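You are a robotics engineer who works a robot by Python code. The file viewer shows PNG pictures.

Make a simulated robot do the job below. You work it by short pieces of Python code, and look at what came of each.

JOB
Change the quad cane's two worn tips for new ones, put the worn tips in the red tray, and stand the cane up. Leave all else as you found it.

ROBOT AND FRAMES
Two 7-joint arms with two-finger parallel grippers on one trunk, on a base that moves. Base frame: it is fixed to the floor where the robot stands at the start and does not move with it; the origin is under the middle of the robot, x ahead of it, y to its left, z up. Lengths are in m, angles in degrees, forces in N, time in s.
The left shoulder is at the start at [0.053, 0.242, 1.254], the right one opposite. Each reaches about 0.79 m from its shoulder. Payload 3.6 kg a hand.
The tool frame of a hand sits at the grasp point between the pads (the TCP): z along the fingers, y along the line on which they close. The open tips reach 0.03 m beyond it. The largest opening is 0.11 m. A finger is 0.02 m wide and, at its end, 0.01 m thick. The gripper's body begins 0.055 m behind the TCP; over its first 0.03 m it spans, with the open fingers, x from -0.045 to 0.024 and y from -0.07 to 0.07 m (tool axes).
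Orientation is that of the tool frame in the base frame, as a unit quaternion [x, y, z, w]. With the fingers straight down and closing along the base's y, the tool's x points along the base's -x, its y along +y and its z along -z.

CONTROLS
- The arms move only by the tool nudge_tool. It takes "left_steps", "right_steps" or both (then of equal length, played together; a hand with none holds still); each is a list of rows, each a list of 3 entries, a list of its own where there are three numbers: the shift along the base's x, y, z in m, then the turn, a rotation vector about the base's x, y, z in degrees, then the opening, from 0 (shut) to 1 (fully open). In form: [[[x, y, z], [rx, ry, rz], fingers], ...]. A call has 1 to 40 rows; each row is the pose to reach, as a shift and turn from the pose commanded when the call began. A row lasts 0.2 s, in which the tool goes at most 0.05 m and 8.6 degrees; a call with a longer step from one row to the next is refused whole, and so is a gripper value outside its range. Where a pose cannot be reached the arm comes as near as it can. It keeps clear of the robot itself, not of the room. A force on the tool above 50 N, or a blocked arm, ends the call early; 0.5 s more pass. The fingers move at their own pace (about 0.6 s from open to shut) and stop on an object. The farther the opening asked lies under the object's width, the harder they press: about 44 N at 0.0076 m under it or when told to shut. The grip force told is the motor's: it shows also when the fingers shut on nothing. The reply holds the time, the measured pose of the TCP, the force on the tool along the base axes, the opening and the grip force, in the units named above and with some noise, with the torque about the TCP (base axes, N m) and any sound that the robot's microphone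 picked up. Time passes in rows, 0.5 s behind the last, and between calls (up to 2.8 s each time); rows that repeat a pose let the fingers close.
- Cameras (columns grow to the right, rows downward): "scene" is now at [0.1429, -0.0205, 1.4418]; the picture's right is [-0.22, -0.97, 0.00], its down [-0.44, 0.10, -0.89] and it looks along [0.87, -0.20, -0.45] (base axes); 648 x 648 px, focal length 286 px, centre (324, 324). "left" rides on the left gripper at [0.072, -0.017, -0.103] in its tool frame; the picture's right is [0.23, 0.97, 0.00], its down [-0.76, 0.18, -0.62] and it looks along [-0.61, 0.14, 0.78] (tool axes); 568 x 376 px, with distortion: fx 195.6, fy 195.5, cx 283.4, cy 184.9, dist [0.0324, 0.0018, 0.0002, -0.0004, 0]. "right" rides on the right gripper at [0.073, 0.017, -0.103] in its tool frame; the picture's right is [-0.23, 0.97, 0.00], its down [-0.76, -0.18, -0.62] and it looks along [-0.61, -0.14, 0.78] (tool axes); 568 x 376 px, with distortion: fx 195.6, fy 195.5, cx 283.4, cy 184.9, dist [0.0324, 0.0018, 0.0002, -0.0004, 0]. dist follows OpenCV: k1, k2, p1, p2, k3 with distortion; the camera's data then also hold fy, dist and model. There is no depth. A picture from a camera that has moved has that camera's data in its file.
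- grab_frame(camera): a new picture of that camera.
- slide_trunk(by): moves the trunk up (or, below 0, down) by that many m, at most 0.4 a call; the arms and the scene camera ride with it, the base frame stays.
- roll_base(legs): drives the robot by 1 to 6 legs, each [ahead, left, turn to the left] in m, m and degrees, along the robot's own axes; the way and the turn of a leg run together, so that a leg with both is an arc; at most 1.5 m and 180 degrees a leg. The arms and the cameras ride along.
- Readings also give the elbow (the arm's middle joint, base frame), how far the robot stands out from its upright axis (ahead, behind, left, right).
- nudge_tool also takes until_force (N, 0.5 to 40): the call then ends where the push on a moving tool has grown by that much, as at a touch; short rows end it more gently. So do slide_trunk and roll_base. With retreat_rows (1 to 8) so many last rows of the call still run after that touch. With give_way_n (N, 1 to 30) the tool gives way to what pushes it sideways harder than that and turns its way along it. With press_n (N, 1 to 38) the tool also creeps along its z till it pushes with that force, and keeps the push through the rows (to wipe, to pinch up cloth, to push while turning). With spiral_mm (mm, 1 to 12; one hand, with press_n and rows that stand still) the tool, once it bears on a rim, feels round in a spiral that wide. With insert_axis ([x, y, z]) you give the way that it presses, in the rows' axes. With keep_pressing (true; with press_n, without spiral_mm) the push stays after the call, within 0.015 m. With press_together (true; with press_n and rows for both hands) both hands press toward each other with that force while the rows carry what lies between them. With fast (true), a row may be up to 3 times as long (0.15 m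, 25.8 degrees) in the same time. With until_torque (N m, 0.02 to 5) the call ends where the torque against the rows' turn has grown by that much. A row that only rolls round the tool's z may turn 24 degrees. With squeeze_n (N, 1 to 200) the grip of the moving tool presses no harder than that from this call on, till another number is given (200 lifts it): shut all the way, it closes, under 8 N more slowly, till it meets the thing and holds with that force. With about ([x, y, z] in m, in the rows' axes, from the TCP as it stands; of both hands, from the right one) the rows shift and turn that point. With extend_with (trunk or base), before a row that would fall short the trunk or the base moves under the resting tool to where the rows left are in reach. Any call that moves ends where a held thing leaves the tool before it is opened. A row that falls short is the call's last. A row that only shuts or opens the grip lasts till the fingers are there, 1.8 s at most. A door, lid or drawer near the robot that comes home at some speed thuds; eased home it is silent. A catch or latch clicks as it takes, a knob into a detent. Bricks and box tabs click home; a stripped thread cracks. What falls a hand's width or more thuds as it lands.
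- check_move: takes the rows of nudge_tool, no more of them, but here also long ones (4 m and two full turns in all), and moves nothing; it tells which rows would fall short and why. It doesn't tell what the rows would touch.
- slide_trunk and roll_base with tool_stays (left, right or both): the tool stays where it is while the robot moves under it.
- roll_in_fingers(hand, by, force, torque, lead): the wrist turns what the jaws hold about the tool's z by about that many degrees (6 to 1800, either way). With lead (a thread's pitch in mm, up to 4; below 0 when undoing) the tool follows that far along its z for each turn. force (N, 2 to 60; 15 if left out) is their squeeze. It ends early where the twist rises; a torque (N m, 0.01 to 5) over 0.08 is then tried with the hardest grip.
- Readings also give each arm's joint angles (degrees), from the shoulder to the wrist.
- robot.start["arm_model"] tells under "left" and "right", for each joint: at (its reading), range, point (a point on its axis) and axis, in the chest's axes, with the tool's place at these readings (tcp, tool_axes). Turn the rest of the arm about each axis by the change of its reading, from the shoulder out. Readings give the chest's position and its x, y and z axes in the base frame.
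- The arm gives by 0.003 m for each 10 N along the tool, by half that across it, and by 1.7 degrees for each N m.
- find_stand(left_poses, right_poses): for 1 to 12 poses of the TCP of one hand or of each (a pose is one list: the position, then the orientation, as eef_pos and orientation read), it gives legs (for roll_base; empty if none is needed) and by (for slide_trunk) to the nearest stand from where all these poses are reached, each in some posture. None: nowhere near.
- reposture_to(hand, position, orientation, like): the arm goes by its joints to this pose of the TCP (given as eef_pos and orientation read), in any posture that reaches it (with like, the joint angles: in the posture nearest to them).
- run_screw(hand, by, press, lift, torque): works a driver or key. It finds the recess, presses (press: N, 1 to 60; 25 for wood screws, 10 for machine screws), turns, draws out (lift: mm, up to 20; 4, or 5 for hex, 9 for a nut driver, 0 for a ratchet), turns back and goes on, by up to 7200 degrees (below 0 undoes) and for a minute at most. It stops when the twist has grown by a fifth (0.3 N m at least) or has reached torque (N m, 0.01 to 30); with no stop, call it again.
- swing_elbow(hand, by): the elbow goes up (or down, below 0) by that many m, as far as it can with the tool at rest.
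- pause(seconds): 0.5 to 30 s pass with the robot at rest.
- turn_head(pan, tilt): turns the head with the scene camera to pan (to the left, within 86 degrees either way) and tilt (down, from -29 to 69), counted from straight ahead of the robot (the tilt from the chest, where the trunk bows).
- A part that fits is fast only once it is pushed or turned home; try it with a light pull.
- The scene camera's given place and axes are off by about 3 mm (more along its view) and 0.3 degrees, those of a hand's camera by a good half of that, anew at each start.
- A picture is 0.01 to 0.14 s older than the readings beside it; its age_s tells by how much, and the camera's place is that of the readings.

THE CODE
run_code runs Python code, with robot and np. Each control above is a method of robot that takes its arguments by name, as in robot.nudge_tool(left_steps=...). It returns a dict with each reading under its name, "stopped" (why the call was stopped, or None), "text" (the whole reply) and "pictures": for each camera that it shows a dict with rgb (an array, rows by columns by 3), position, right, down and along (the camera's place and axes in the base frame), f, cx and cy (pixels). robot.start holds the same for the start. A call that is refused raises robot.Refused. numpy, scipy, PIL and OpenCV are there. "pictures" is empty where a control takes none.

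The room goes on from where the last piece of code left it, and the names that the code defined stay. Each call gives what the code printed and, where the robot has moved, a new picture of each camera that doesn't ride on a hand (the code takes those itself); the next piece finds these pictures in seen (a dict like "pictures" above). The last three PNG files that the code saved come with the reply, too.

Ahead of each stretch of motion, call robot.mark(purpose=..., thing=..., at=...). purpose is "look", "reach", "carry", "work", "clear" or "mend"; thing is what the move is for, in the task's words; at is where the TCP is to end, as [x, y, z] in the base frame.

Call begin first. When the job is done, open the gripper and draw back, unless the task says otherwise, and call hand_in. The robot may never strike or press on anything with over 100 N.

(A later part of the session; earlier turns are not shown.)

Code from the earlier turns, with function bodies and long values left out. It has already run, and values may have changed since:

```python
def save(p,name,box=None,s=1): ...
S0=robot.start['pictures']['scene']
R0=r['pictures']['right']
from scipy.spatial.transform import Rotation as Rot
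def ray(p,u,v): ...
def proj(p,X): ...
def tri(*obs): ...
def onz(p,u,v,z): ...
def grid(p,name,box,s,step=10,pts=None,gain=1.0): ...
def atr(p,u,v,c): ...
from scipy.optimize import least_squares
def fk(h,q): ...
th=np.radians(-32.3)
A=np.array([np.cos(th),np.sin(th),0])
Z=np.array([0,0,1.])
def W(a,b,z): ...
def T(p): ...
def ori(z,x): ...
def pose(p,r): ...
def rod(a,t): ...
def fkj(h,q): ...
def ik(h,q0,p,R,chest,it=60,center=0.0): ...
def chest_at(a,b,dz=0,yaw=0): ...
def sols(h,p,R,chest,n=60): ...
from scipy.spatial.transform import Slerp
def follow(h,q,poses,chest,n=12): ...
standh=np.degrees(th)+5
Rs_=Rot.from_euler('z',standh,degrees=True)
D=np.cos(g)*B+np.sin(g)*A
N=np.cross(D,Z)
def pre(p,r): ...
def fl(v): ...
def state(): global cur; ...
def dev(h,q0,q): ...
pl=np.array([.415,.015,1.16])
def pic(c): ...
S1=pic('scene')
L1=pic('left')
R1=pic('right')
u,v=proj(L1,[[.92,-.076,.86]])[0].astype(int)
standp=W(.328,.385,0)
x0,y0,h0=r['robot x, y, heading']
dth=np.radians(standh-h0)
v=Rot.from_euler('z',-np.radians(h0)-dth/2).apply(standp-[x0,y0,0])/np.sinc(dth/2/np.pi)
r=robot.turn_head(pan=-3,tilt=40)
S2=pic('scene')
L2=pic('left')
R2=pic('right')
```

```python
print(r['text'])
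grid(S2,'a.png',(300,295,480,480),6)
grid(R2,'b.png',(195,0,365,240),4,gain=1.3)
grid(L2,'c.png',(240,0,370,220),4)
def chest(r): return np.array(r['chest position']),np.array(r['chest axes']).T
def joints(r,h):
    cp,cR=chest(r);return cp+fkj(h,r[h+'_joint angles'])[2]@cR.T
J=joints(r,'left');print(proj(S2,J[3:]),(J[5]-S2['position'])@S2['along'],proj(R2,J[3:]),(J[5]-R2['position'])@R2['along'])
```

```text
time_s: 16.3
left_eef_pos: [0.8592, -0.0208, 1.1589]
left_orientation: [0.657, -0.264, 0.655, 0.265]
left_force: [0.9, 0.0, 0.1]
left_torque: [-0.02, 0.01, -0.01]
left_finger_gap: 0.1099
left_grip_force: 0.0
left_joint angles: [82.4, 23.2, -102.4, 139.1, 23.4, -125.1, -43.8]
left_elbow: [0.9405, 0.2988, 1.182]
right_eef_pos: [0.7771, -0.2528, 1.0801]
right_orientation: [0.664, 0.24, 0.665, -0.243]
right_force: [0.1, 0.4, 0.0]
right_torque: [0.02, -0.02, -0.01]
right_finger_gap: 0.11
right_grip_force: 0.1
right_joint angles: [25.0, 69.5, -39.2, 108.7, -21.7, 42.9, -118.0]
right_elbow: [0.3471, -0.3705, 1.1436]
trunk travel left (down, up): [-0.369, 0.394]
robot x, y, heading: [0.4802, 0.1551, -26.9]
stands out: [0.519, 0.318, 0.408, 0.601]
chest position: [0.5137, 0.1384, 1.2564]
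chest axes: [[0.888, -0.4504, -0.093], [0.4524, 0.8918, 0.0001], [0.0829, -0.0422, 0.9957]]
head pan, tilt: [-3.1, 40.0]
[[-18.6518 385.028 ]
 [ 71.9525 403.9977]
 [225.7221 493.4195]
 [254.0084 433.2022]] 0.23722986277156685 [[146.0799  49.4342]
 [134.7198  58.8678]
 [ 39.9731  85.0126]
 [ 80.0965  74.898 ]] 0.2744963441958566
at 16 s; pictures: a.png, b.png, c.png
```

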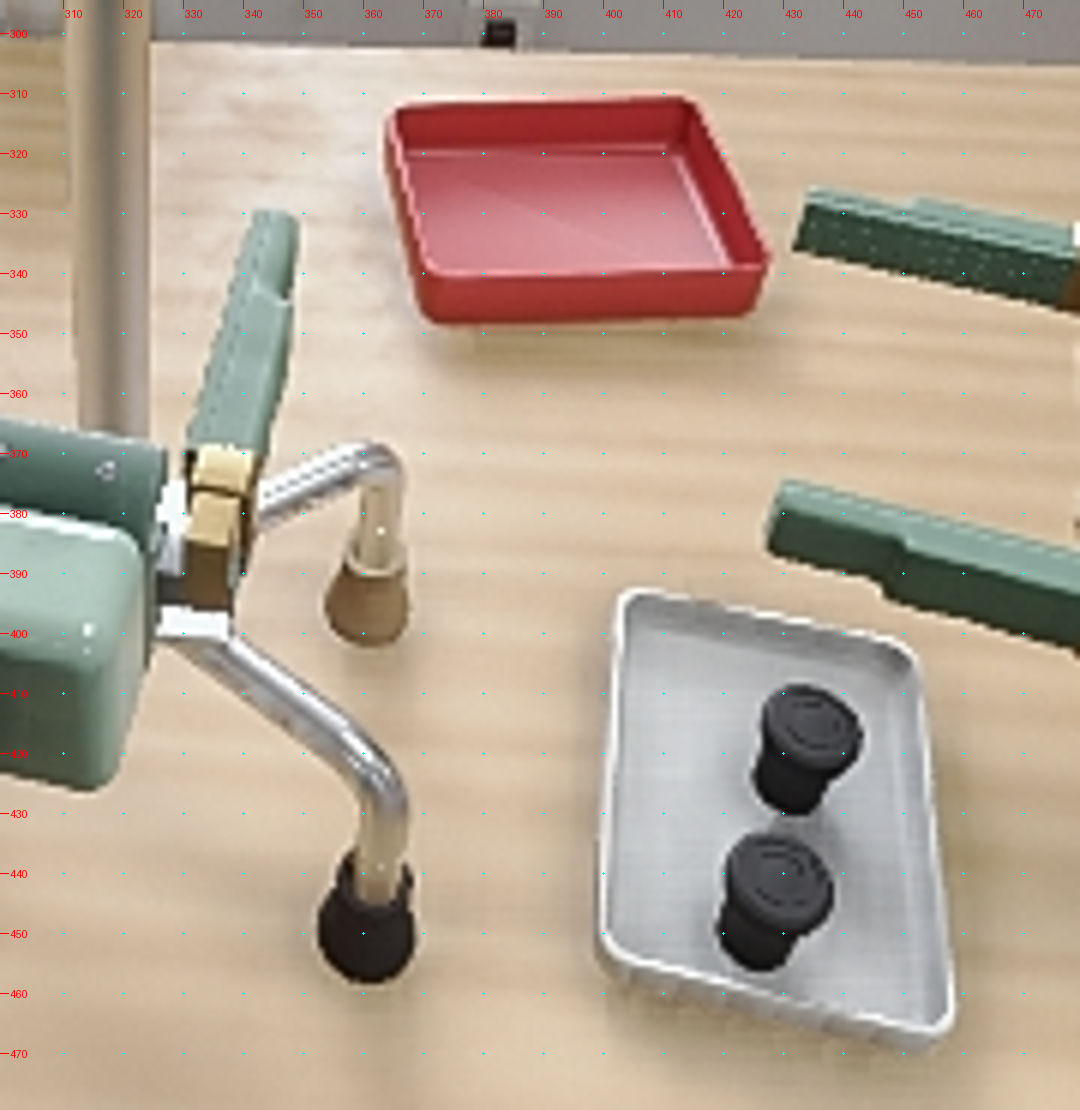

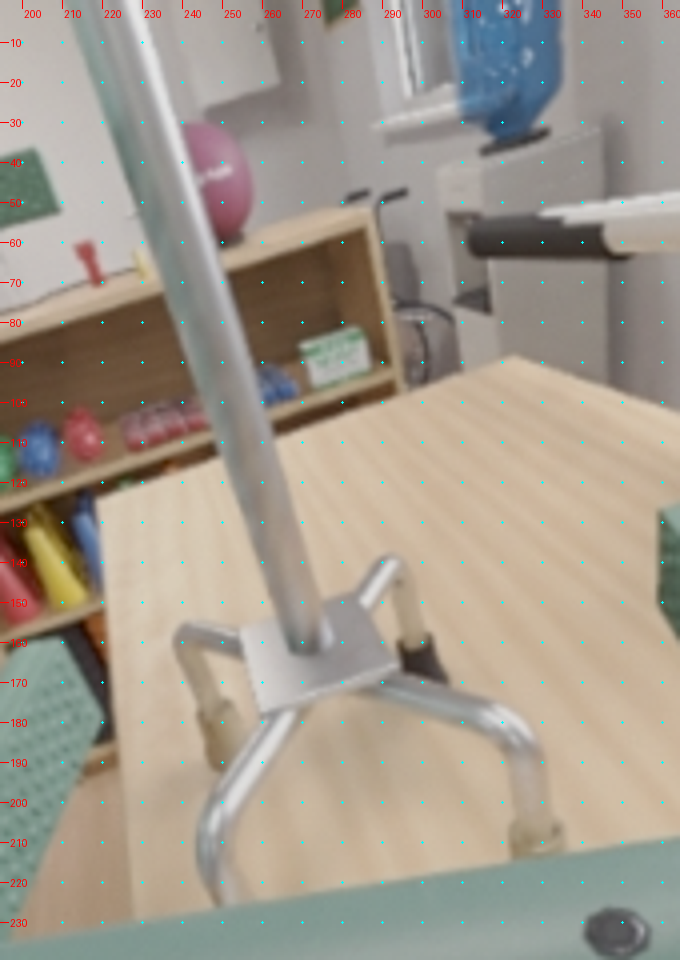

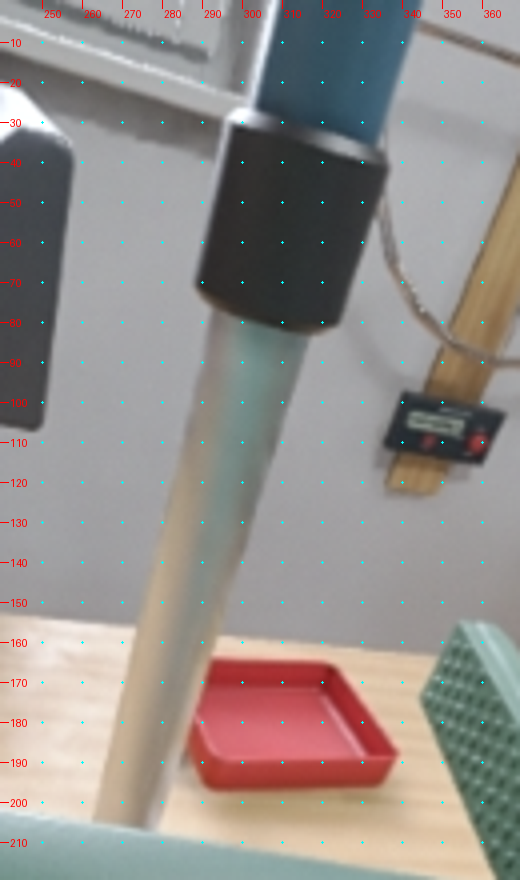

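```python
def vfit(obs):
    M=[];b=[]
    for o in obs:
        p,d=ray(*o);n=np.array([-d[1],d[0]]);n/=np.linalg.norm(n);M.append(n);b.append(n@p[:2])
    x=np.linalg.lstsq(np.array(M),np.array(b),rcond=None)[0];return x,np.array(M)@x-b
c,e=vfit([(L2,302.7,85),(L2,271.8,200),(R2,221.3,1),(R2,271.3,160),(R2,255.5,110),(S2,317.5,300),(S2,318.3,360)]);print(c,e,T([*c,0]))
C0=np.r_[c,0]
print('collar',atr(L2,306.5,75,c),atr(L2,316,34,c),'plate',atr(R2,271.5,160.5,c))
print('dia',np.linalg.norm(atr(L2,291,83,c)-atr(L2,315,88,c)))
for n,obs in dict(blackF=[(S2,360.7,451),(S1,304,398.3),(R1,443.5,163.5)],tanR=[(S2,360.7,396),(S1,321.3,374.3),(R1,536,157.5)],new1=[(S2,429.7,441),(S1,346.2,396.5),(R1,494.5,191)],new2=[(S2,435,415.2),(S1,359.2,386.3),(R0,264.8,189.3)],FR=[(S2,603,498),(S0,459.5,458),(R0,202.3,135.8)],BL=[(S2,119,296),(R2,323,88)],redBL=[(S2,364.3,311.8),(R2,487,160.5)],redFR=[(S2,427.3,338.5),(L2,339,188),(S1,387,350)]).items():
    X,e=tri(*obs);print(n,X,T(X),e)
zt=.855
for uv in [(364,311.5),(414.5,310.5),(428,338.7),(370,340)]: print('red',T(onz(S2,*uv,zt+.03)))
for uv in [(402,392),(452,402),(458.5,467),(399,454)]: print('white',T(onz(S2,*uv,zt+.015)))
for uv in [(603,498),(0,468),(119,296),(482,306)]: print('table',T(onz(S2,*uv,zt)))
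for p_,uv in [(S2,(360.7,451)),(S2,(360.7,396)),(S1,(304,398.3)),(S1,(321.3,374.3)),(S1,(253.3,384)),(S1,(275,362.3)),(R1,(443.5,163.5)),(R1,(536,157.5)),(R1,(417.3,126)),(R1,(482.3,118))]: print('foot',T(onz(p_,*uv,zt+.004)))
def onplane(p,u,v,P0,n):
    o,d=ray(p,u,v);return o+d*((P0-o)@n)/(d@n)
for uv in [(274,167),(243.5,118),(243,100),(253,81),(301,75.5)]: print('handle',T(onplane(S1,*uv,C0,A)))
```

```text
[ 0.9089 -0.0769] [-0.0008 -0.0006  0.0005 -0.0007 -0.0003  0.0009  0.0004] [0.8094 0.4206 0.    ]
collar [ 0.9088 -0.077   1.2077] [ 0.9097 -0.0763  1.2334] plate [ 0.9084 -0.0766  0.968 ]
dia 0.02012420017078462
blackF [ 0.8067 -0.1133  0.8604] [0.7425 0.3353 0.8604] [0.0019, 0.0022, 0.0028]
tanR [ 0.9138 -0.1902  0.8598] [0.8741 0.3276 0.8598] [0.0015, 0.0029, 0.0034]
new1 [ 0.742  -0.2239  0.8994] [0.7468 0.2072 0.8994] [0.0013, 0.0021, 0.0015]
new2 [ 0.775  -0.2749  0.8992] [0.802  0.1818 0.8992] [0.0008, 0.0033, 0.0036]
FR [ 0.5211 -0.4371  0.8576] [ 0.6741 -0.0911  0.8576] [0.0005, 0.0026, 0.003]
BL [1.6763 0.2913 0.8575] [1.2613 1.1419 0.8575] [0.0031, 0.0031]
redBL [ 1.1485 -0.3706  0.8807] [1.1688 0.3005 0.8807] [0.0009, 0.0009]
redFR [ 0.955  -0.4394  0.896 ] [1.042  0.1389 0.896 ] [0.0028, 0.0031, 0.0012]
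red [1.1661 0.3019 0.885 ]
red [1.1775 0.146  0.885 ]
red [1.0504 0.1346 0.885 ]
red [1.0387 0.2939 0.885 ]
white [0.8803 0.231  0.87  ]
white [0.8574 0.1228 0.87  ]
white [0.7128 0.1537 0.87  ]
white [0.7331 0.2613 0.87  ]
table [ 0.6755 -0.093   0.855 ]
table [0.6818 1.0282 0.855 ]
table [1.2595 1.1423 0.855 ]
table [ 1.2514 -0.097   0.855 ]
foot [0.7414 0.3341 0.859 ]
foot [0.8732 0.3265 0.859 ]
foot [0.7425 0.3377 0.859 ]
foot [0.8718 0.3294 0.859 ]
foot [0.7508 0.5177 0.859 ]
foot [0.8837 0.5107 0.859 ]
foot [0.7467 0.3376 0.859 ]
foot [0.8797 0.3299 0.859 ]
foot [0.7561 0.5217 0.859 ]
foot [0.8914 0.5129 0.859 ]
handle [0.8094 0.421  1.4711]
handle [0.8094 0.4893 1.5685]
handle [0.8094 0.4859 1.6008]
handle [0.8094 0.4568 1.6311]
handle [0.8094 0.3464 1.6307]
at 16 s; pictures: none, as the robot has not moved
```

```python
from scipy.ndimage import gaussian_filter1d
zt=.856
def P_(r,h): return np.array(r[h+'_eef_pos']),Rot.from_quat(r[h+'_orientation'])
def plan(start,g0,wps,v=.03,w=6.,smooth=.0,n=None):
    ps=[start[0]]+[x[0] for x in wps];rs=[start[1]]+[x[1] for x in wps];gs=[g0]+[x[2] for x in wps]
    ts=np.r_[0,np.cumsum([max(np.linalg.norm(ps[i+1]-ps[i])/v,np.degrees((rs[i+1]*rs[i].inv()).magnitude())/w,.05) for i in range(len(wps))])]
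    if n is None: n=int(np.ceil(ts[-1]*1.25))+1
    M=2001;u=np.linspace(0,1,M);vel=np.minimum(1,np.minimum(u,1-u)/.2);s=np.cumsum(vel);s=(s-s[0])/(s[-1]-s[0])*ts[-1]
    s=np.clip(s,0,ts[-1])
    P=np.stack([np.interp(s,ts,np.array(ps)[:,k]) for k in range(3)],1)
    Q=Slerp(ts,Rot.concatenate(rs))(s).as_quat()
    for i in range(1,M):
        if Q[i]@Q[i-1]<0:Q[i]*=-1
    if smooth:
        X=np.c_[P,Q];Xe=np.r_[2*X[0]-X[:0:-1],X,2*X[-1]-X[-2::-1]]
        X=gaussian_filter1d(Xe,smooth*M/n,axis=0)[M-1:2*M-1];P,Q=X[:,:3],X[:,3:]
    G=np.interp(s,ts,gs);idx=np.round(np.linspace(0,M-1,n+1)[1:]).astype(int)
    return [(P[i],Rot.from_quat(Q[i]),float(G[i])) for i in idx]
def rows(start,path): return [[fl(p-start[0]),fl((R*start[1].inv()).as_rotvec(degrees=True)),float(np.clip(g,0,1))] for p,R,g in path]
def show(r,hs=('left','right')):
    print('t',r['time_s'],'stopped',r['stopped'])
    for h in hs:
        p,R=P_(r,h);M=R.as_matrix()
        print(h,'T',T(p),'z',T(M[:,2]).round(3),'x',T(M[:,0]).round(3),'\n   F',T(r[h+'_force']).round(1),'Tq',T(r[h+'_torque']).round(2),'gap',r[h+'_finger_gap'],r[h+'_grip_force'],'q',r[h+'_joint angles'],'el',T(r[h+'_elbow']).round(2))
    known=set(robot.start.keys())
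    for k in r:
        if k not in known: print('  *',k,r[k])
    for ln in r['text'].splitlines():
        if ln.split(':')[0] not in r: print('  >',ln)
Kst=Rot.from_euler('z',np.degrees(th)-3,degrees=True);K0=np.r_[C0[:2],zt]
SG=.304
Gp=np.array([0,0,SG]);GR=Rot.from_euler('z',8,degrees=True)*ori([1,0,0],Z)
Gp=Gp+GR.apply([0,0,.004])
def handfor(Kp,KR): return Kp+KR.apply(Gp),KR*GR
def Kframe(zax,yax):
    z=zax/np.linalg.norm(zax);y=yax-z*(yax@z);y/=np.linalg.norm(y);return Rot.from_matrix(np.stack([np.cross(y,z),y,z],1))
K1R=Kframe(D-np.tan(np.radians(2.2))*Z,-Z);K1p=W(.84,.335,zt+.107)
K2R=Kframe(D-np.tan(np.radians(4.7))*Z,-N);K2p=W(.85,.335,zt+.082)
FEET=np.array([[.066,-.091,0],[-.066,.091,0],[-.066,-.091,0],[.066,.091,0]])
ring=np.array([[.016*np.cos(t),.016*np.sin(t),0] for t in np.linspace(0,6.28,16)])
HULL=np.vstack([f+ring for f in FEET]+[[0,.079,.73],[.018,.03,.775],[.018,-.07,.775]])
def canepath(Ka,Kb,ts,clear):
    sl=Slerp([0,1],Rot.concatenate([Ka[1],Kb[1]]));out=[]
    for t,cl in zip(ts,clear):
        R=sl(t);p=Ka[0]+(Kb[0]-Ka[0])*t;p[2]=zt+cl-R.apply(HULL)[:,2].min();out.append((*handfor(p,R),0.))
    return out
gp,gR=handfor(K0,Kst)
sL=P_(r,'left')
app=plan(sL,1,[(gp,gR,.5)],v=.02,w=4)
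lay=canepath((K0,Kst),(K1p,K1R),np.linspace(0,1,11),[.02]+[.03]*9+[0])
rol=canepath((K1p,K1R),(K2p,K2R),np.linspace(0,1,7),[.01]*6+[0])
print(robot.check_move(left_steps=rows(sL,app+lay+rol))['text'],len(app),len(lay))
ch=chest(r);follow('left',np.array(r['left_joint angles']),[sL,(gp,gR)]+[x[:2] for x in lay[::2]+rol[::2]],ch,4)
```

```text
every row is in reach 7 11
    [  74.   11.  -90.  117.   25. -131.  -48.] [0.64 0.69 1.14] err 0.0000 margin 5
    [  72.   11.  -84.  118.   24. -130.  -55.] [0.64 0.69 1.13] err 0.0000 margin 26
    [  70.   25.  -72.  127.   26. -116.  -52.] [0.62 0.76 1.14] err 0.0000 margin 17
    [ 66.  39. -66. 128.  23. -96. -43.] [0.57 0.83 1.14] err 0.0000 margin 16
    [ 58.  48. -62. 124.  15. -74. -32.] [0.52 0.87 1.13] err 0.0000 margin 16
    [ 47.  49. -59. 115.  -0. -53. -17.] [0.49 0.87 1.1 ] err 0.0000 margin 20
    [ 30.  37. -50.  94. -32. -29.   5.] [0.47 0.82 1.03] err 0.0000 margin 29
    [ 31.  38. -51.  96. -29. -31.   4.] [0.47 0.82 1.03] err 0.0000 margin 48
    [ 62.  46. -75. 100.  41. -52. -20.] [0.54 0.86 1.13] err 0.0000 margin 43
    [ 77.  36. -82.  81.  88. -75. -37.] [0.6  0.82 1.17] err 0.0000 margin 44
    [  78.   10.  -82.   29.  115. -103.  -55.] [0.65 0.69 1.17] err 0.0000 margin 27
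at 16 s; pictures: scene
```

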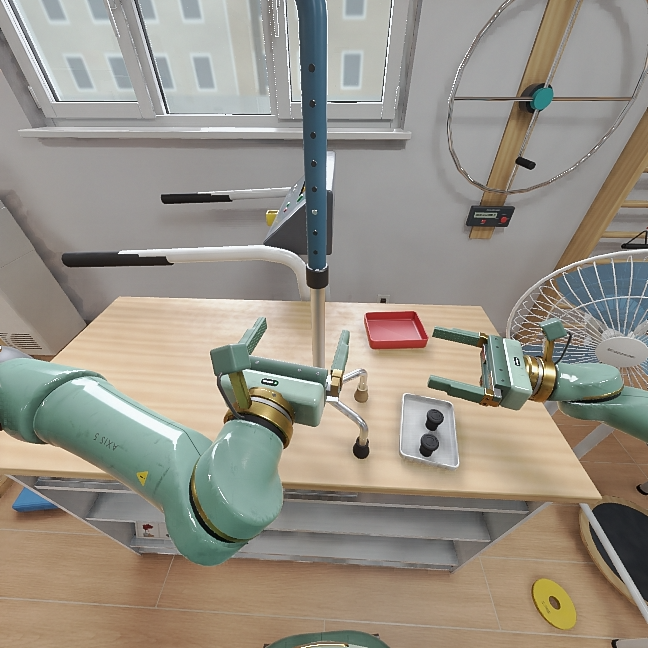

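```python
robot.mark(purpose='reach',thing='quad cane',at=fl(gp))
r=robot.nudge_tool(left_steps=rows(sL,app+[(gp,gR,0.)]));show(r,['left']);print(T(gp))
cmdL=(gp,gR)
L3=pic('left');R3=pic('right')
ax=np.array([K0+[0,0,s] for s in np.arange(.11,.4,.02)])
grid(L3,'a.png',(150,0,420,260),3,step=20,pts=ax);grid(R3,'b.png',(130,0,400,240),3,step=20,pts=ax)
```

```text
t 18.6 stopped None
left T [0.8133 0.419  1.1608] z [ 0.997  0.082 -0.001] x [0.001 0.002 1.   ] 
   F [-1.8 -3.3  2.5] Tq [-0.17  0.07 -0.05] gap 0.0214 44.1 q [77.7, 11.2, -92.6, 116.9, 30.2, -133.1, -43.4] el [0.65 0.69 1.16]
  * left joints allow a turn about the tool's z of [180.0, -230.0]
[0.8134 0.421  1.16  ]
at 19 s; pictures: scene, a.png, b.png
```

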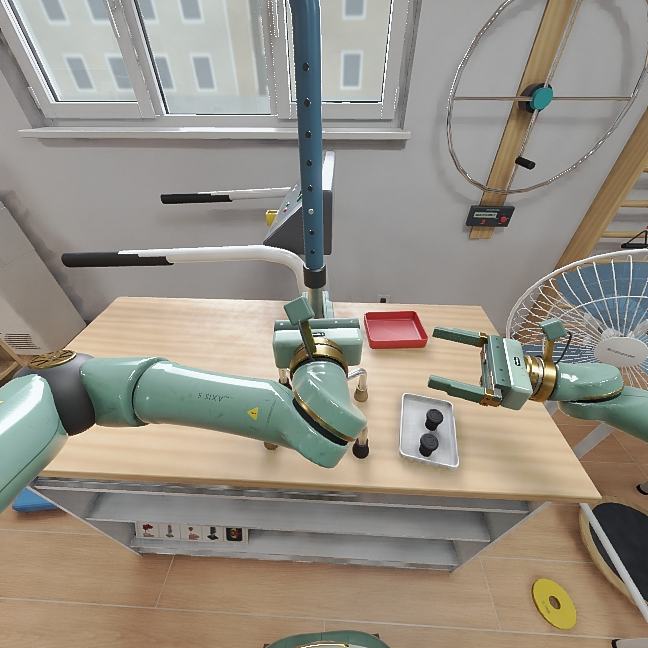

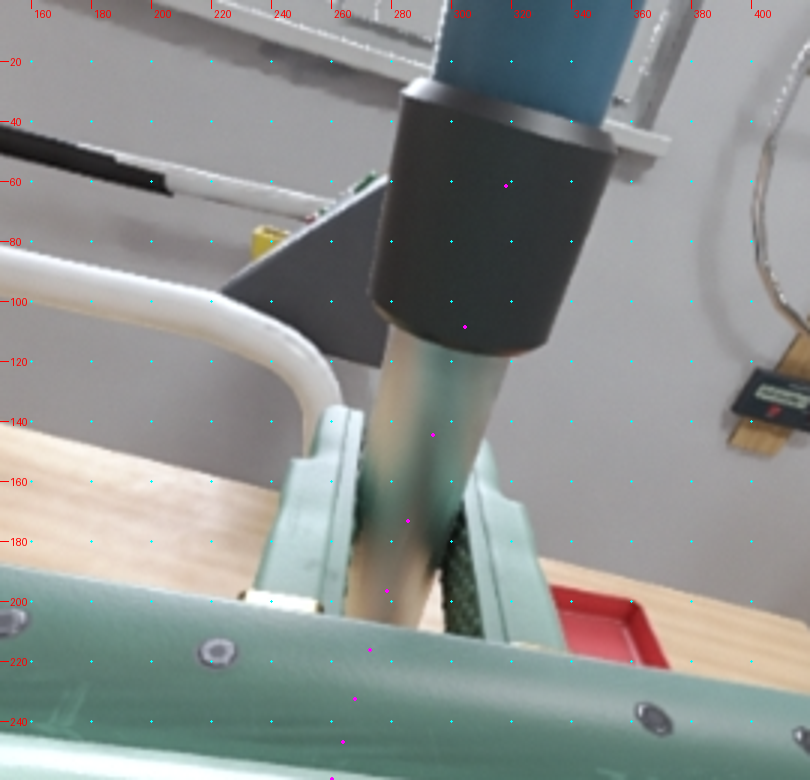

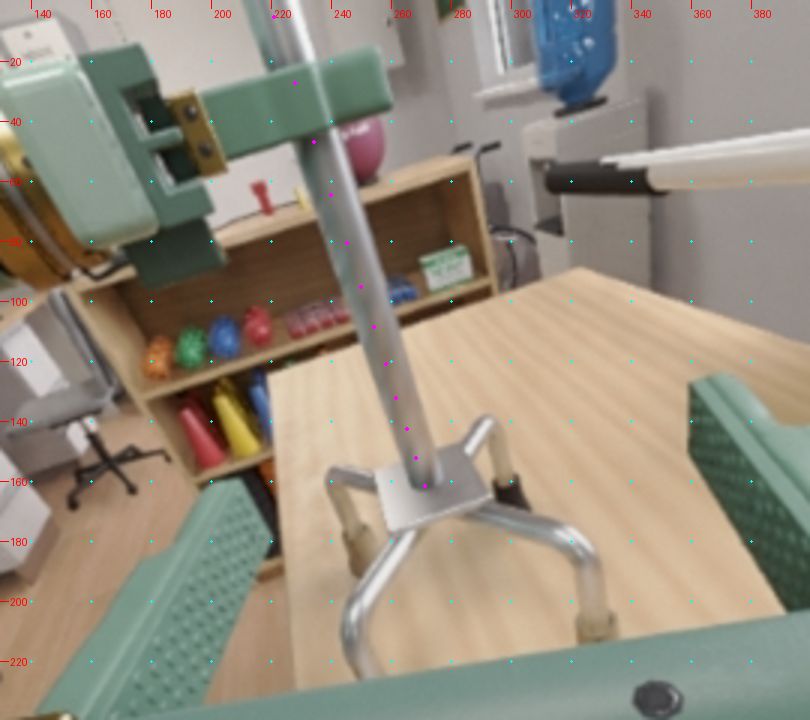

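```python
path=plan(cmdL,0,lay[:5],v=.025,w=5,smooth=.8)
robot.mark(purpose='carry',thing='quad cane',at=fl(lay[-1][0]))
r=robot.nudge_tool(left_steps=rows(cmdL,path));show(r,['left']);cmdL=path[-1][:2];print(T(cmdL[0]),len(path))
```

```text
t 21.6 stopped None
left T [0.8508 0.5691 1.1941] z [ 0.994  0.016 -0.105] x [0.075 0.589 0.805] 
   F [-0.1 -0.2 -8.6] Tq [-0.58 -0.14  0.15] gap 0.0214 43.9 q [78.7, 41.9, -80.1, 128.4, 26.3, -97.5, -31.9] el [0.58 0.84 1.19]
  * left joints allow a turn about the tool's z of [190.0, -230.0]
[0.8498 0.5673 1.1944] 12
at 22 s; pictures: scene
```

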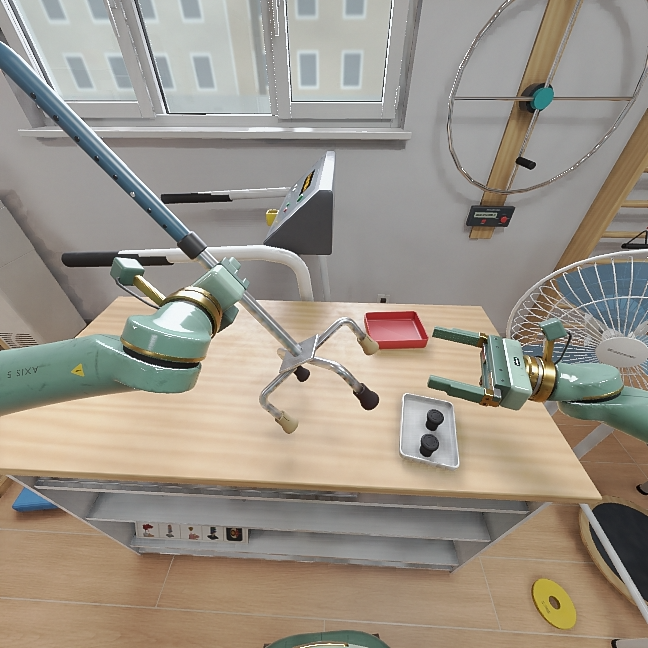

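```python
MODEL=np.vstack([[0,0,s] for s in np.arange(.11,.62,.03)]+[f+[0,0,s] for f in FEET for s in (0,.02,.042,.06,.08)]+[[0,.068,.712],[0,.065,.745],[0,.036,.775],[0,-.074,.775]])
def Kfromhand(r):
    p,R=P_(r,'left');KR=R*GR.inv();return p-KR.apply(Gp),KR
K=Kfromhand(r);S4=pic('scene');R4=pic('right');L4=pic('left')
pts=K[0]+K[1].apply(MODEL)
grid(S4,'a.png',(0,40,420,460),2.5,step=40,pts=pts);grid(R4,'b.png',(130,0,400,240),4,step=20,pts=pts);grid(L4,'c.png',(150,0,420,260),3,step=20,pts=pts)
```

```text
at 22 s; pictures: a.png, b.png, c.png
```

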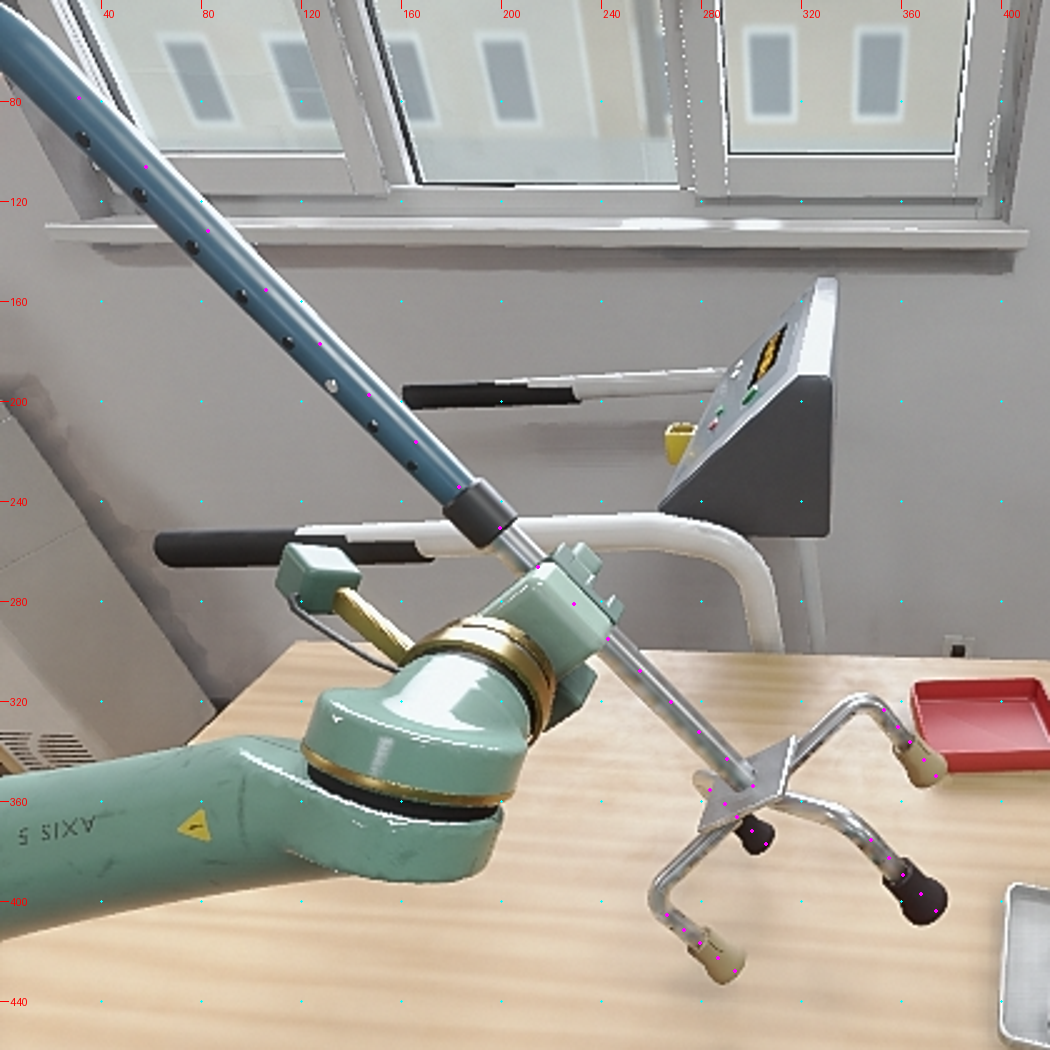

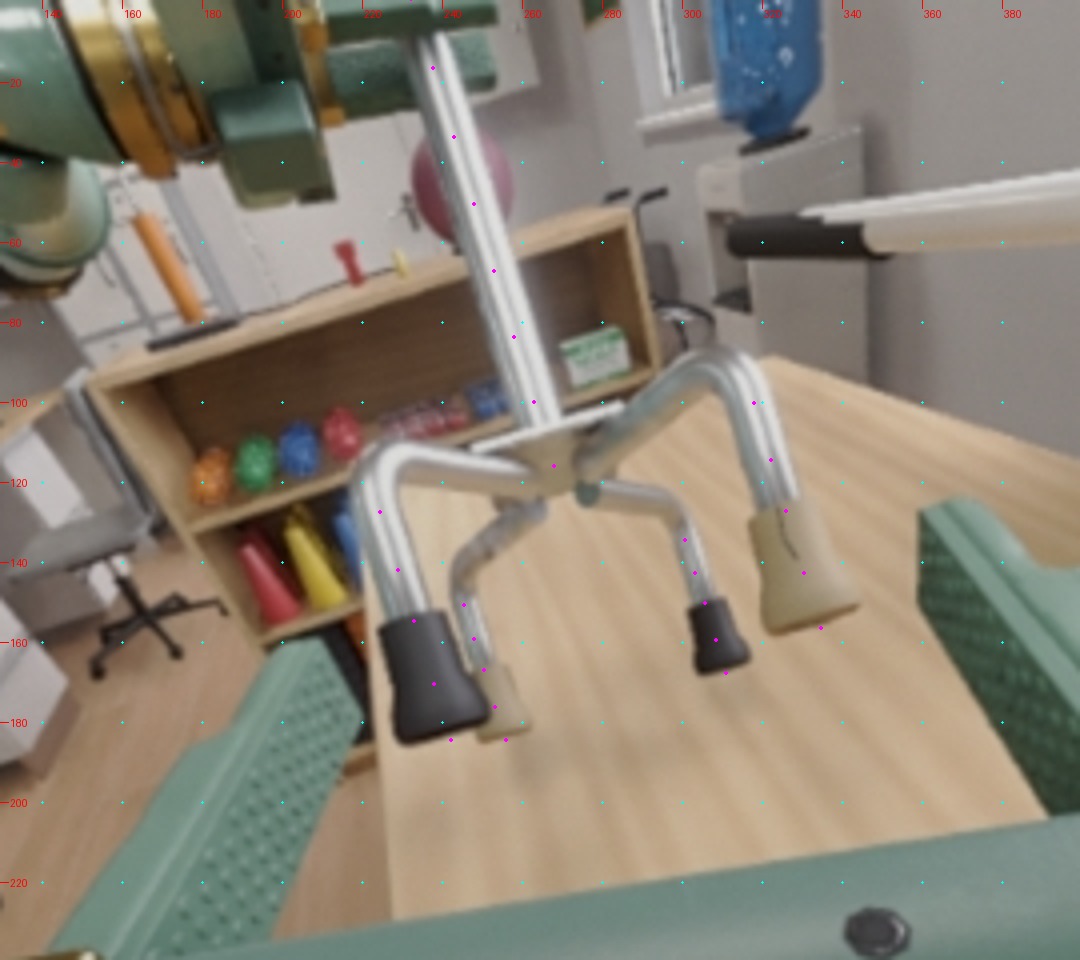

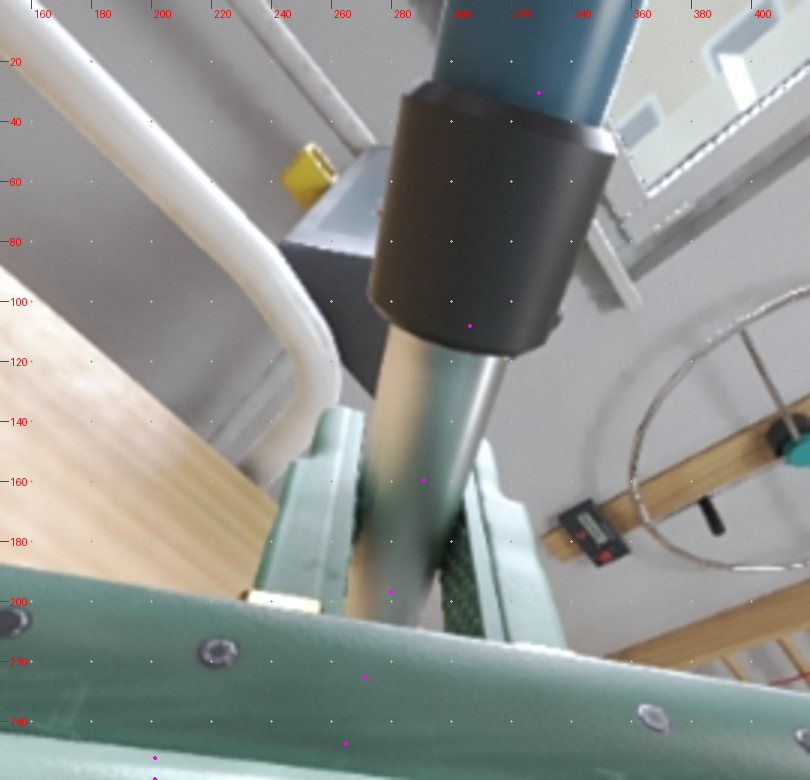

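```python
path=plan(cmdL,0,lay[5:10]+[(lay[10][0]+[0,0,.03],lay[10][1],0)],v=.022,w=4.5,smooth=.8)
r=robot.nudge_tool(left_steps=rows(cmdL,path));show(r,['left']);cmdL=path[-1][:2];print(T(cmdL[0]),len(path))
K=Kfromhand(r);S5=pic('scene');R5=pic('right');L5=pic('left')
pts=K[0]+K[1].apply(MODEL)
grid(S5,'a.png',(0,260,480,560),2.6,step=40,pts=pts);grid(R5,'b.png',(60,0,420,240),3.3,step=20,pts=pts)
print([T(x).round(3) for x in joints(r,'left')[3:]]);print((K[0]+K[1].apply(HULL))[[-3],2]-zt,(K[0]+K[1].apply(HULL))[:-3,2].min()-zt)
```

```text
t 26.1 stopped None
left T [0.8975 0.6334 0.982 ] z [ 0.974 -0.175 -0.142] x [ 0.171  0.984 -0.042] 
   F [ 0.   0.7 -8.4] Tq [-0.78  0.16 -0.04] gap 0.0214 44.2 q [47.3, 45.7, -71.5, 99.4, -26.3, -41.7, 21.8] el [0.5  0.85 1.09]
  * left joints allow a turn about the tool's z of [250.0, -280.0]
[0.8966 0.6335 0.9807] 17
[array([0.503, 0.851, 1.084]), array([0.58 , 0.805, 1.049]), array([0.712, 0.666, 1.009]), array([0.766, 0.656, 1.001])]
[0.0297] 0.03236470637177802
at 26 s; pictures: scene, a.png, b.png
```

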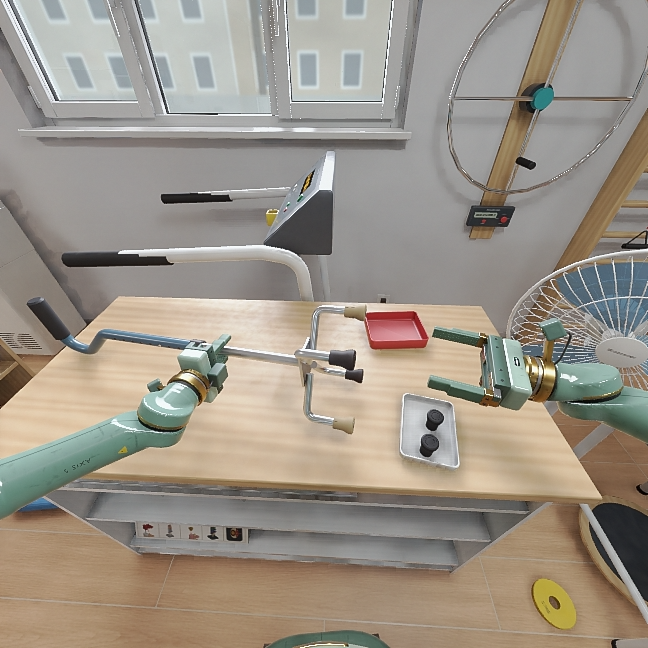

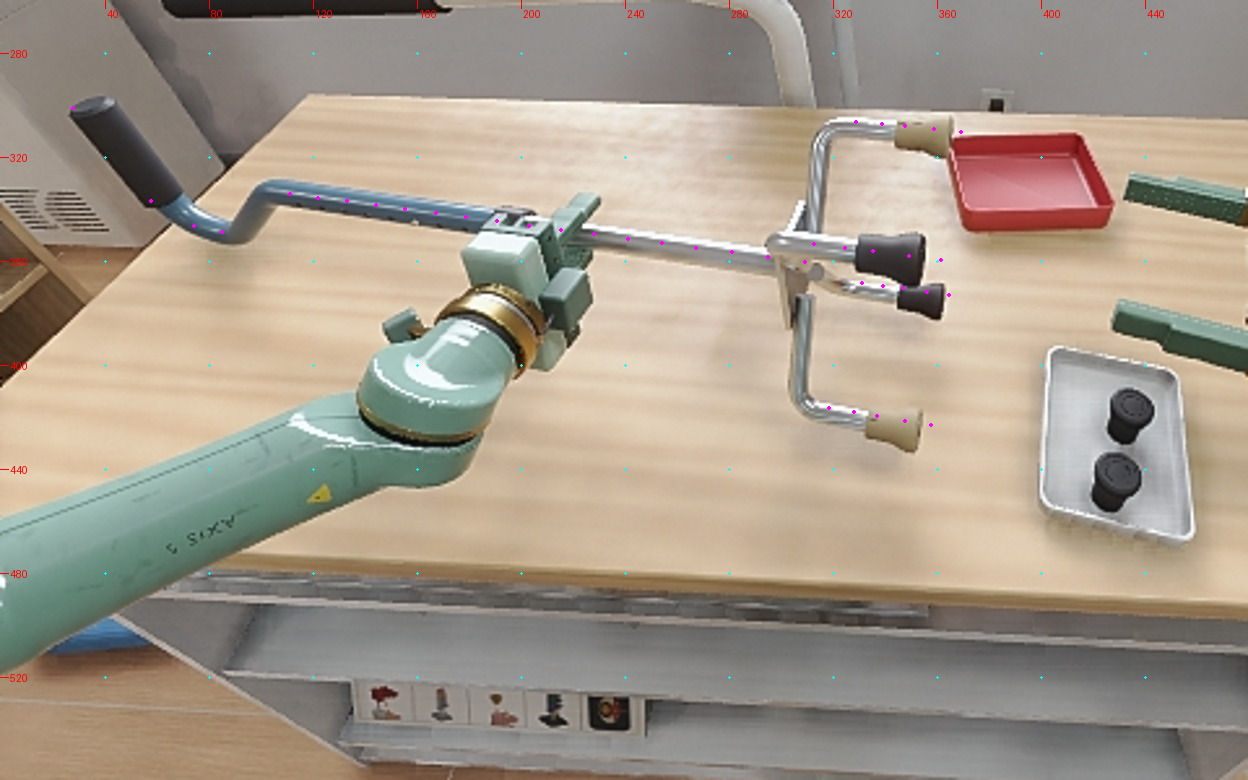

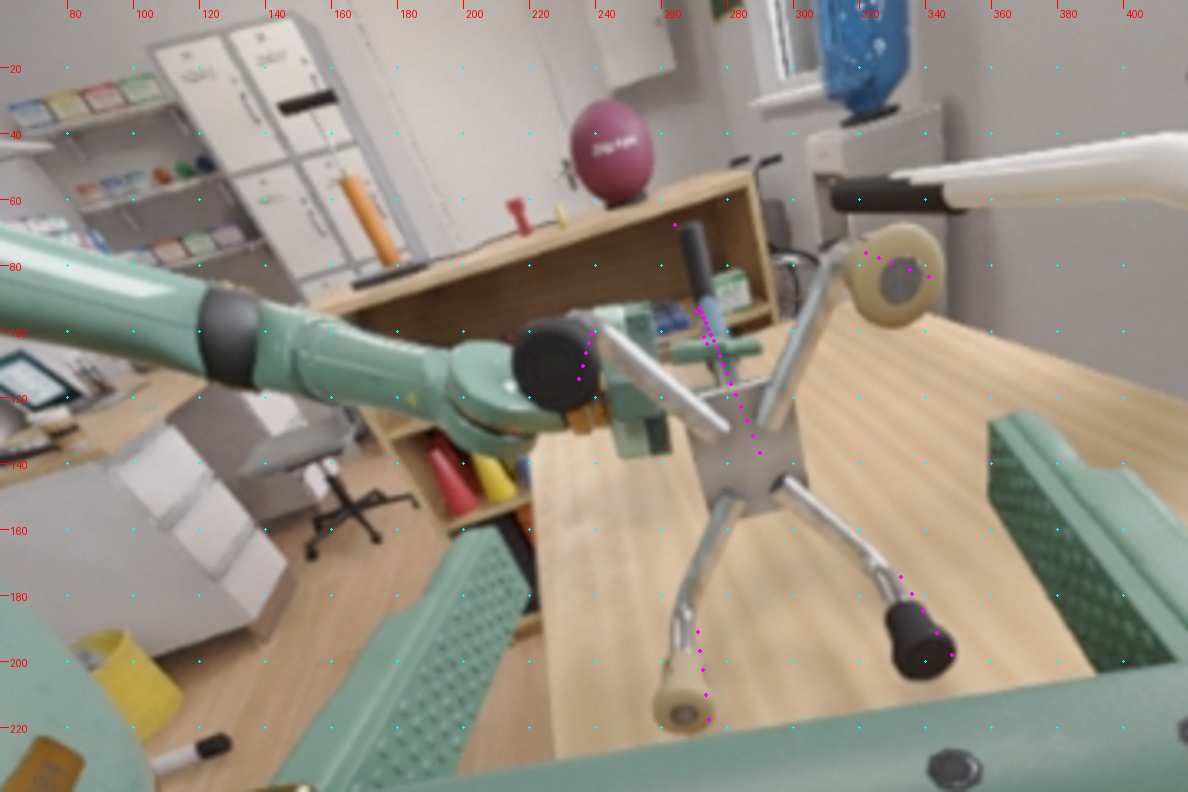

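```python
r=robot.nudge_tool(left_steps=[[[0,0,-float(d)],[0,0,0],0] for d in [.005,.01,.015,.02,.024,.027,.029,.031,.032,.033,.034,.035,.036,.037,.038,.039,.04]],until_force=22);show(r,['left'])
K=Kfromhand(r);S6=pic('scene');R6=pic('right');L6=pic('left')
pts=K[0]+K[1].apply(MODEL)
grid(S6,'a.png',(270,300,400,470),6,step=10);grid(R6,'b.png',(200,70,380,240),6,step=10);save(L6,'c.png',None,2)
```

```text
t 29.4 stopped stopped in row 14 (left hand): the force on the tool changed by as much as was asked; the commanded pose now lies on the row's line, as far along as the tool got
left T [0.8963 0.6327 0.9558] z [ 0.976 -0.176 -0.13 ] x [ 0.174  0.984 -0.025] 
   F [-0.  -0.9 -2.7] Tq [-0.28 -0.07 -0.15] gap 0.0211 43.6 q [44.4, 43.7, -70.8, 95.1, -34.8, -39.9, 26.1] el [0.5  0.84 1.07]
  * left joints allow a turn about the tool's z of [250.0, -300.0]
  * stopped in row 14 (left hand) the force on the tool changed by as much as was asked; the commanded pose now lies on the row's line, as far along as the tool got
at 29 s; pictures: scene, a.png, b.png, c.png
```

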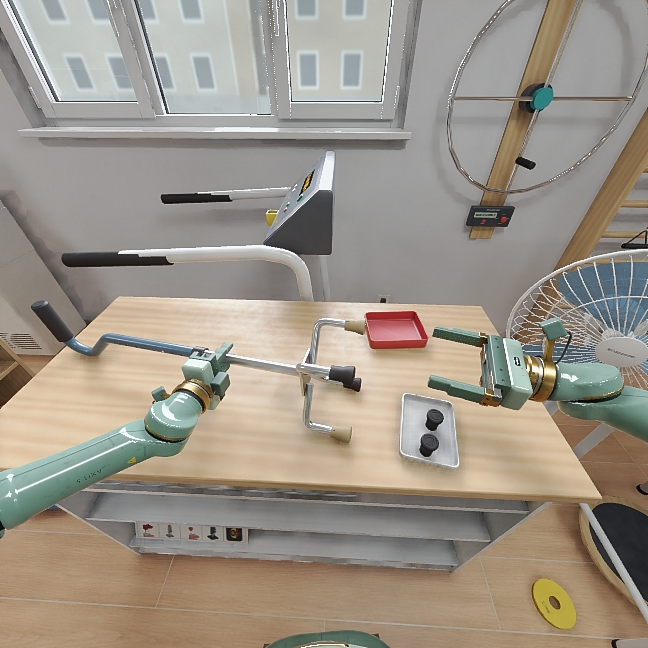

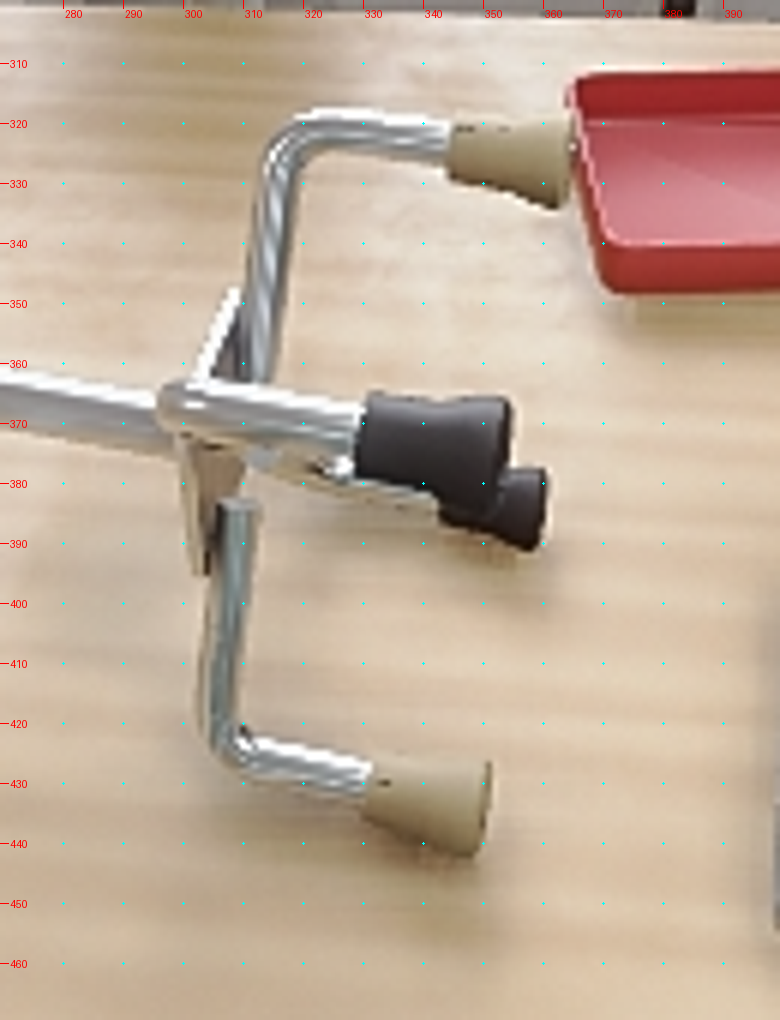

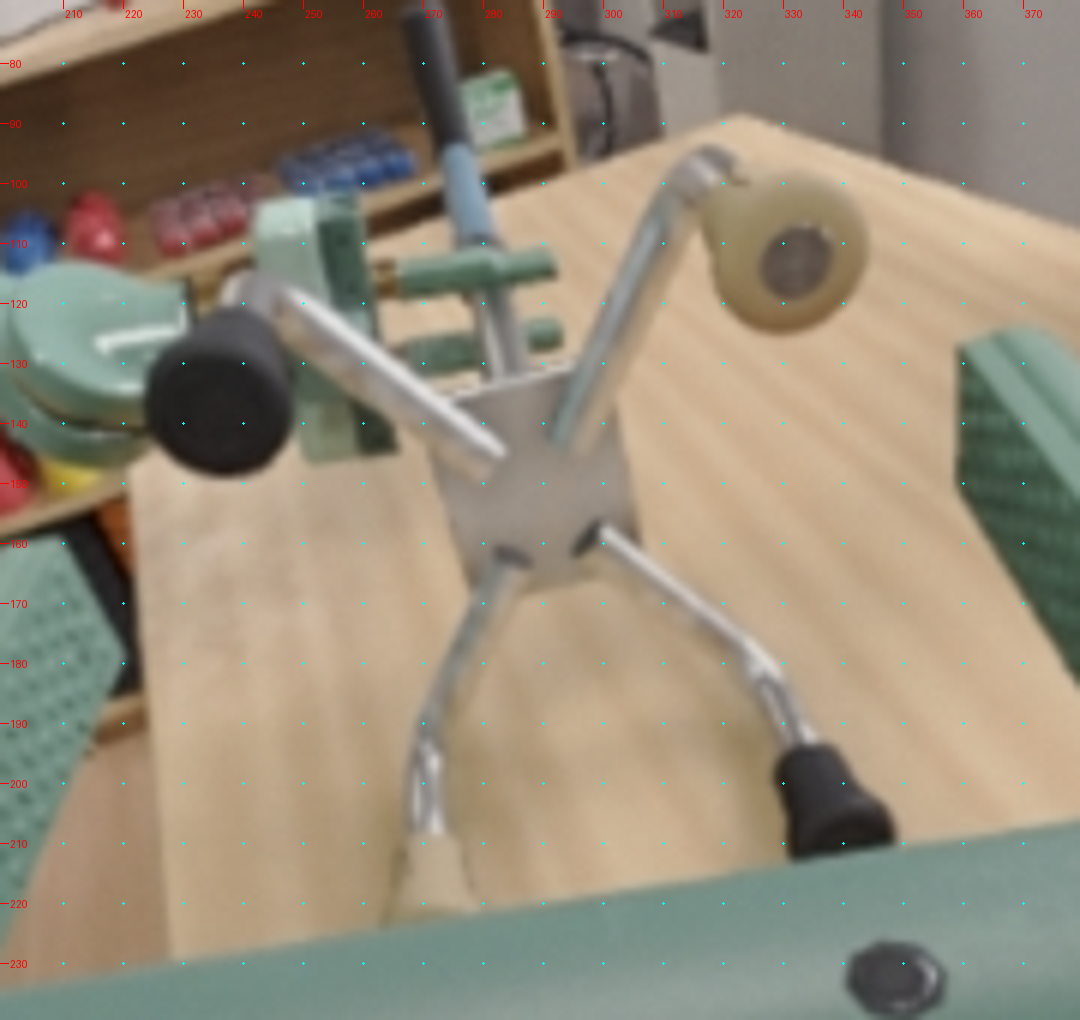

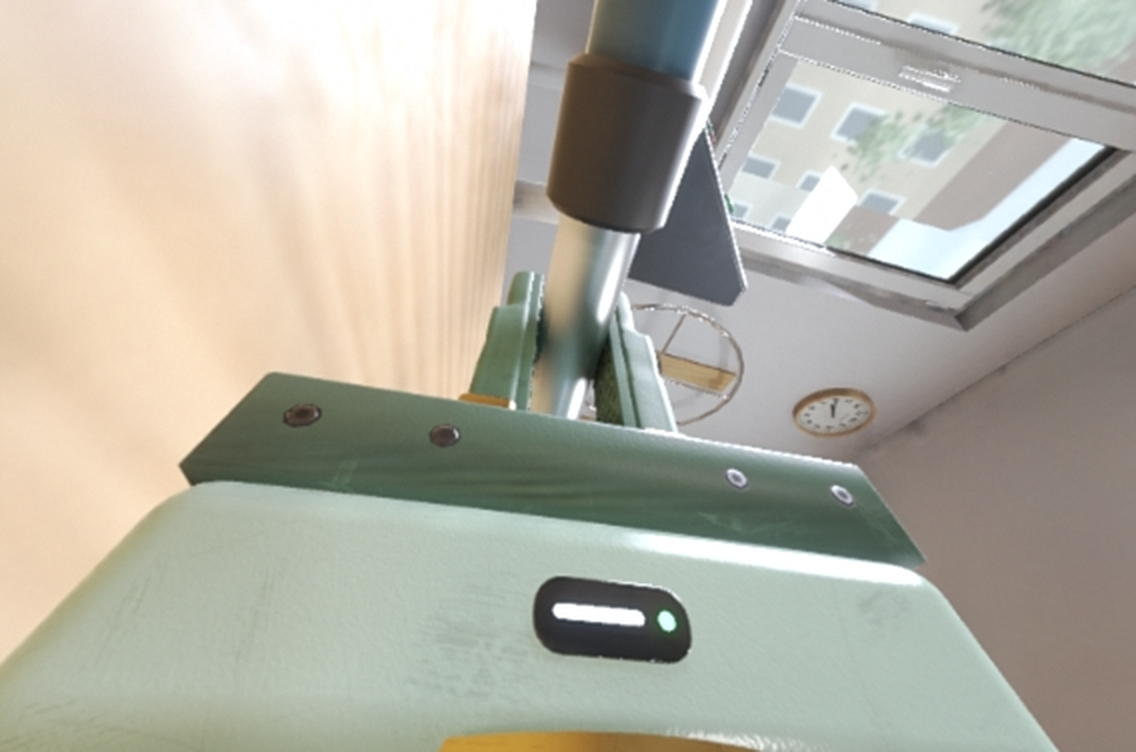

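```python
for n,obs in dict(worn=[(S6,364,326.5),(R6,332.3,112.7)],black=[(S6,353.5,375),(R6,236,137)],wornmouth=[(S6,330,431.5),(R6,271.7,211)],blackmouth=[(S6,343.3,381.5),(R6,333.5,197.5)]).items():
    X,e=tri(*obs);print(n,T(X),e,K[1].inv().apply(X-K[0]))
def fitK(K,obs,prior=1.0):
    def f(x):
        R=Rot.from_rotvec(x[3:])*K[1];p=K[0]+x[:3];res=[]
        for pc,X,u,v,w in obs: res+=list(w*(proj(pc,p+R.apply(X))[0]-[u,v]))
        return np.r_[res,prior*x]
    s=least_squares(f,np.zeros(6));print('res',s.fun[:-6].round(1))
    return K[0]+s.x[:3],Rot.from_rotvec(s.x[3:])*K[1]
Kf=fitK(K,[(S6,FEET[0],364,326.5,1),(S6,FEET[2],353.5,375,1),(S6,FEET[1],350,434.3,1),(S6,FEET[3],359.8,384.3,1),(R6,FEET[0],332.3,112.7,1),(R6,FEET[2],236,137,1),(R6,[0,-.074,.775],270.3,71,1),(L6,[0,0,.352],303,107,.3)])
print(T(Kf[0]),[T(v) for v in Kf[1].as_matrix().T],[T(Kf[0]+Kf[1].apply(f)) for f in FEET])
```

```text
worn [0.8972 0.3346 1.0532] [0.0003, 0.0003] [ 0.0576 -0.089   0.0083]
black [0.7687 0.3603 1.057 ] [0.0006, 0.0006] [-0.0733 -0.0942  0.0111]
wornmouth [0.7754 0.3968 0.8706] [0.0012, 0.0012] [-0.0749  0.0912  0.0528]
blackmouth [0.9026 0.3672 0.8716] [0.0012, 0.0012] [0.0555 0.0917 0.0459]
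res [ 2.3 -0.8  1.4  0.9  1.   1.4  1.2  0.9  0.8 -0.7 -0.6  0.1 -1.   0.6
  1.2 -4.7]
[0.8303 0.342  0.9656] [array([ 0.9775, -0.2107, -0.0124]), array([-0.0181, -0.0249, -0.9995]), array([ 0.2103,  0.9772, -0.0281])] [array([0.8965, 0.3304, 1.0557]), array([0.7641, 0.3537, 0.8754]), array([0.7674, 0.3582, 1.0573]), array([0.8932, 0.3259, 0.8738])]
at 29 s; pictures: none, as the robot has not moved
```

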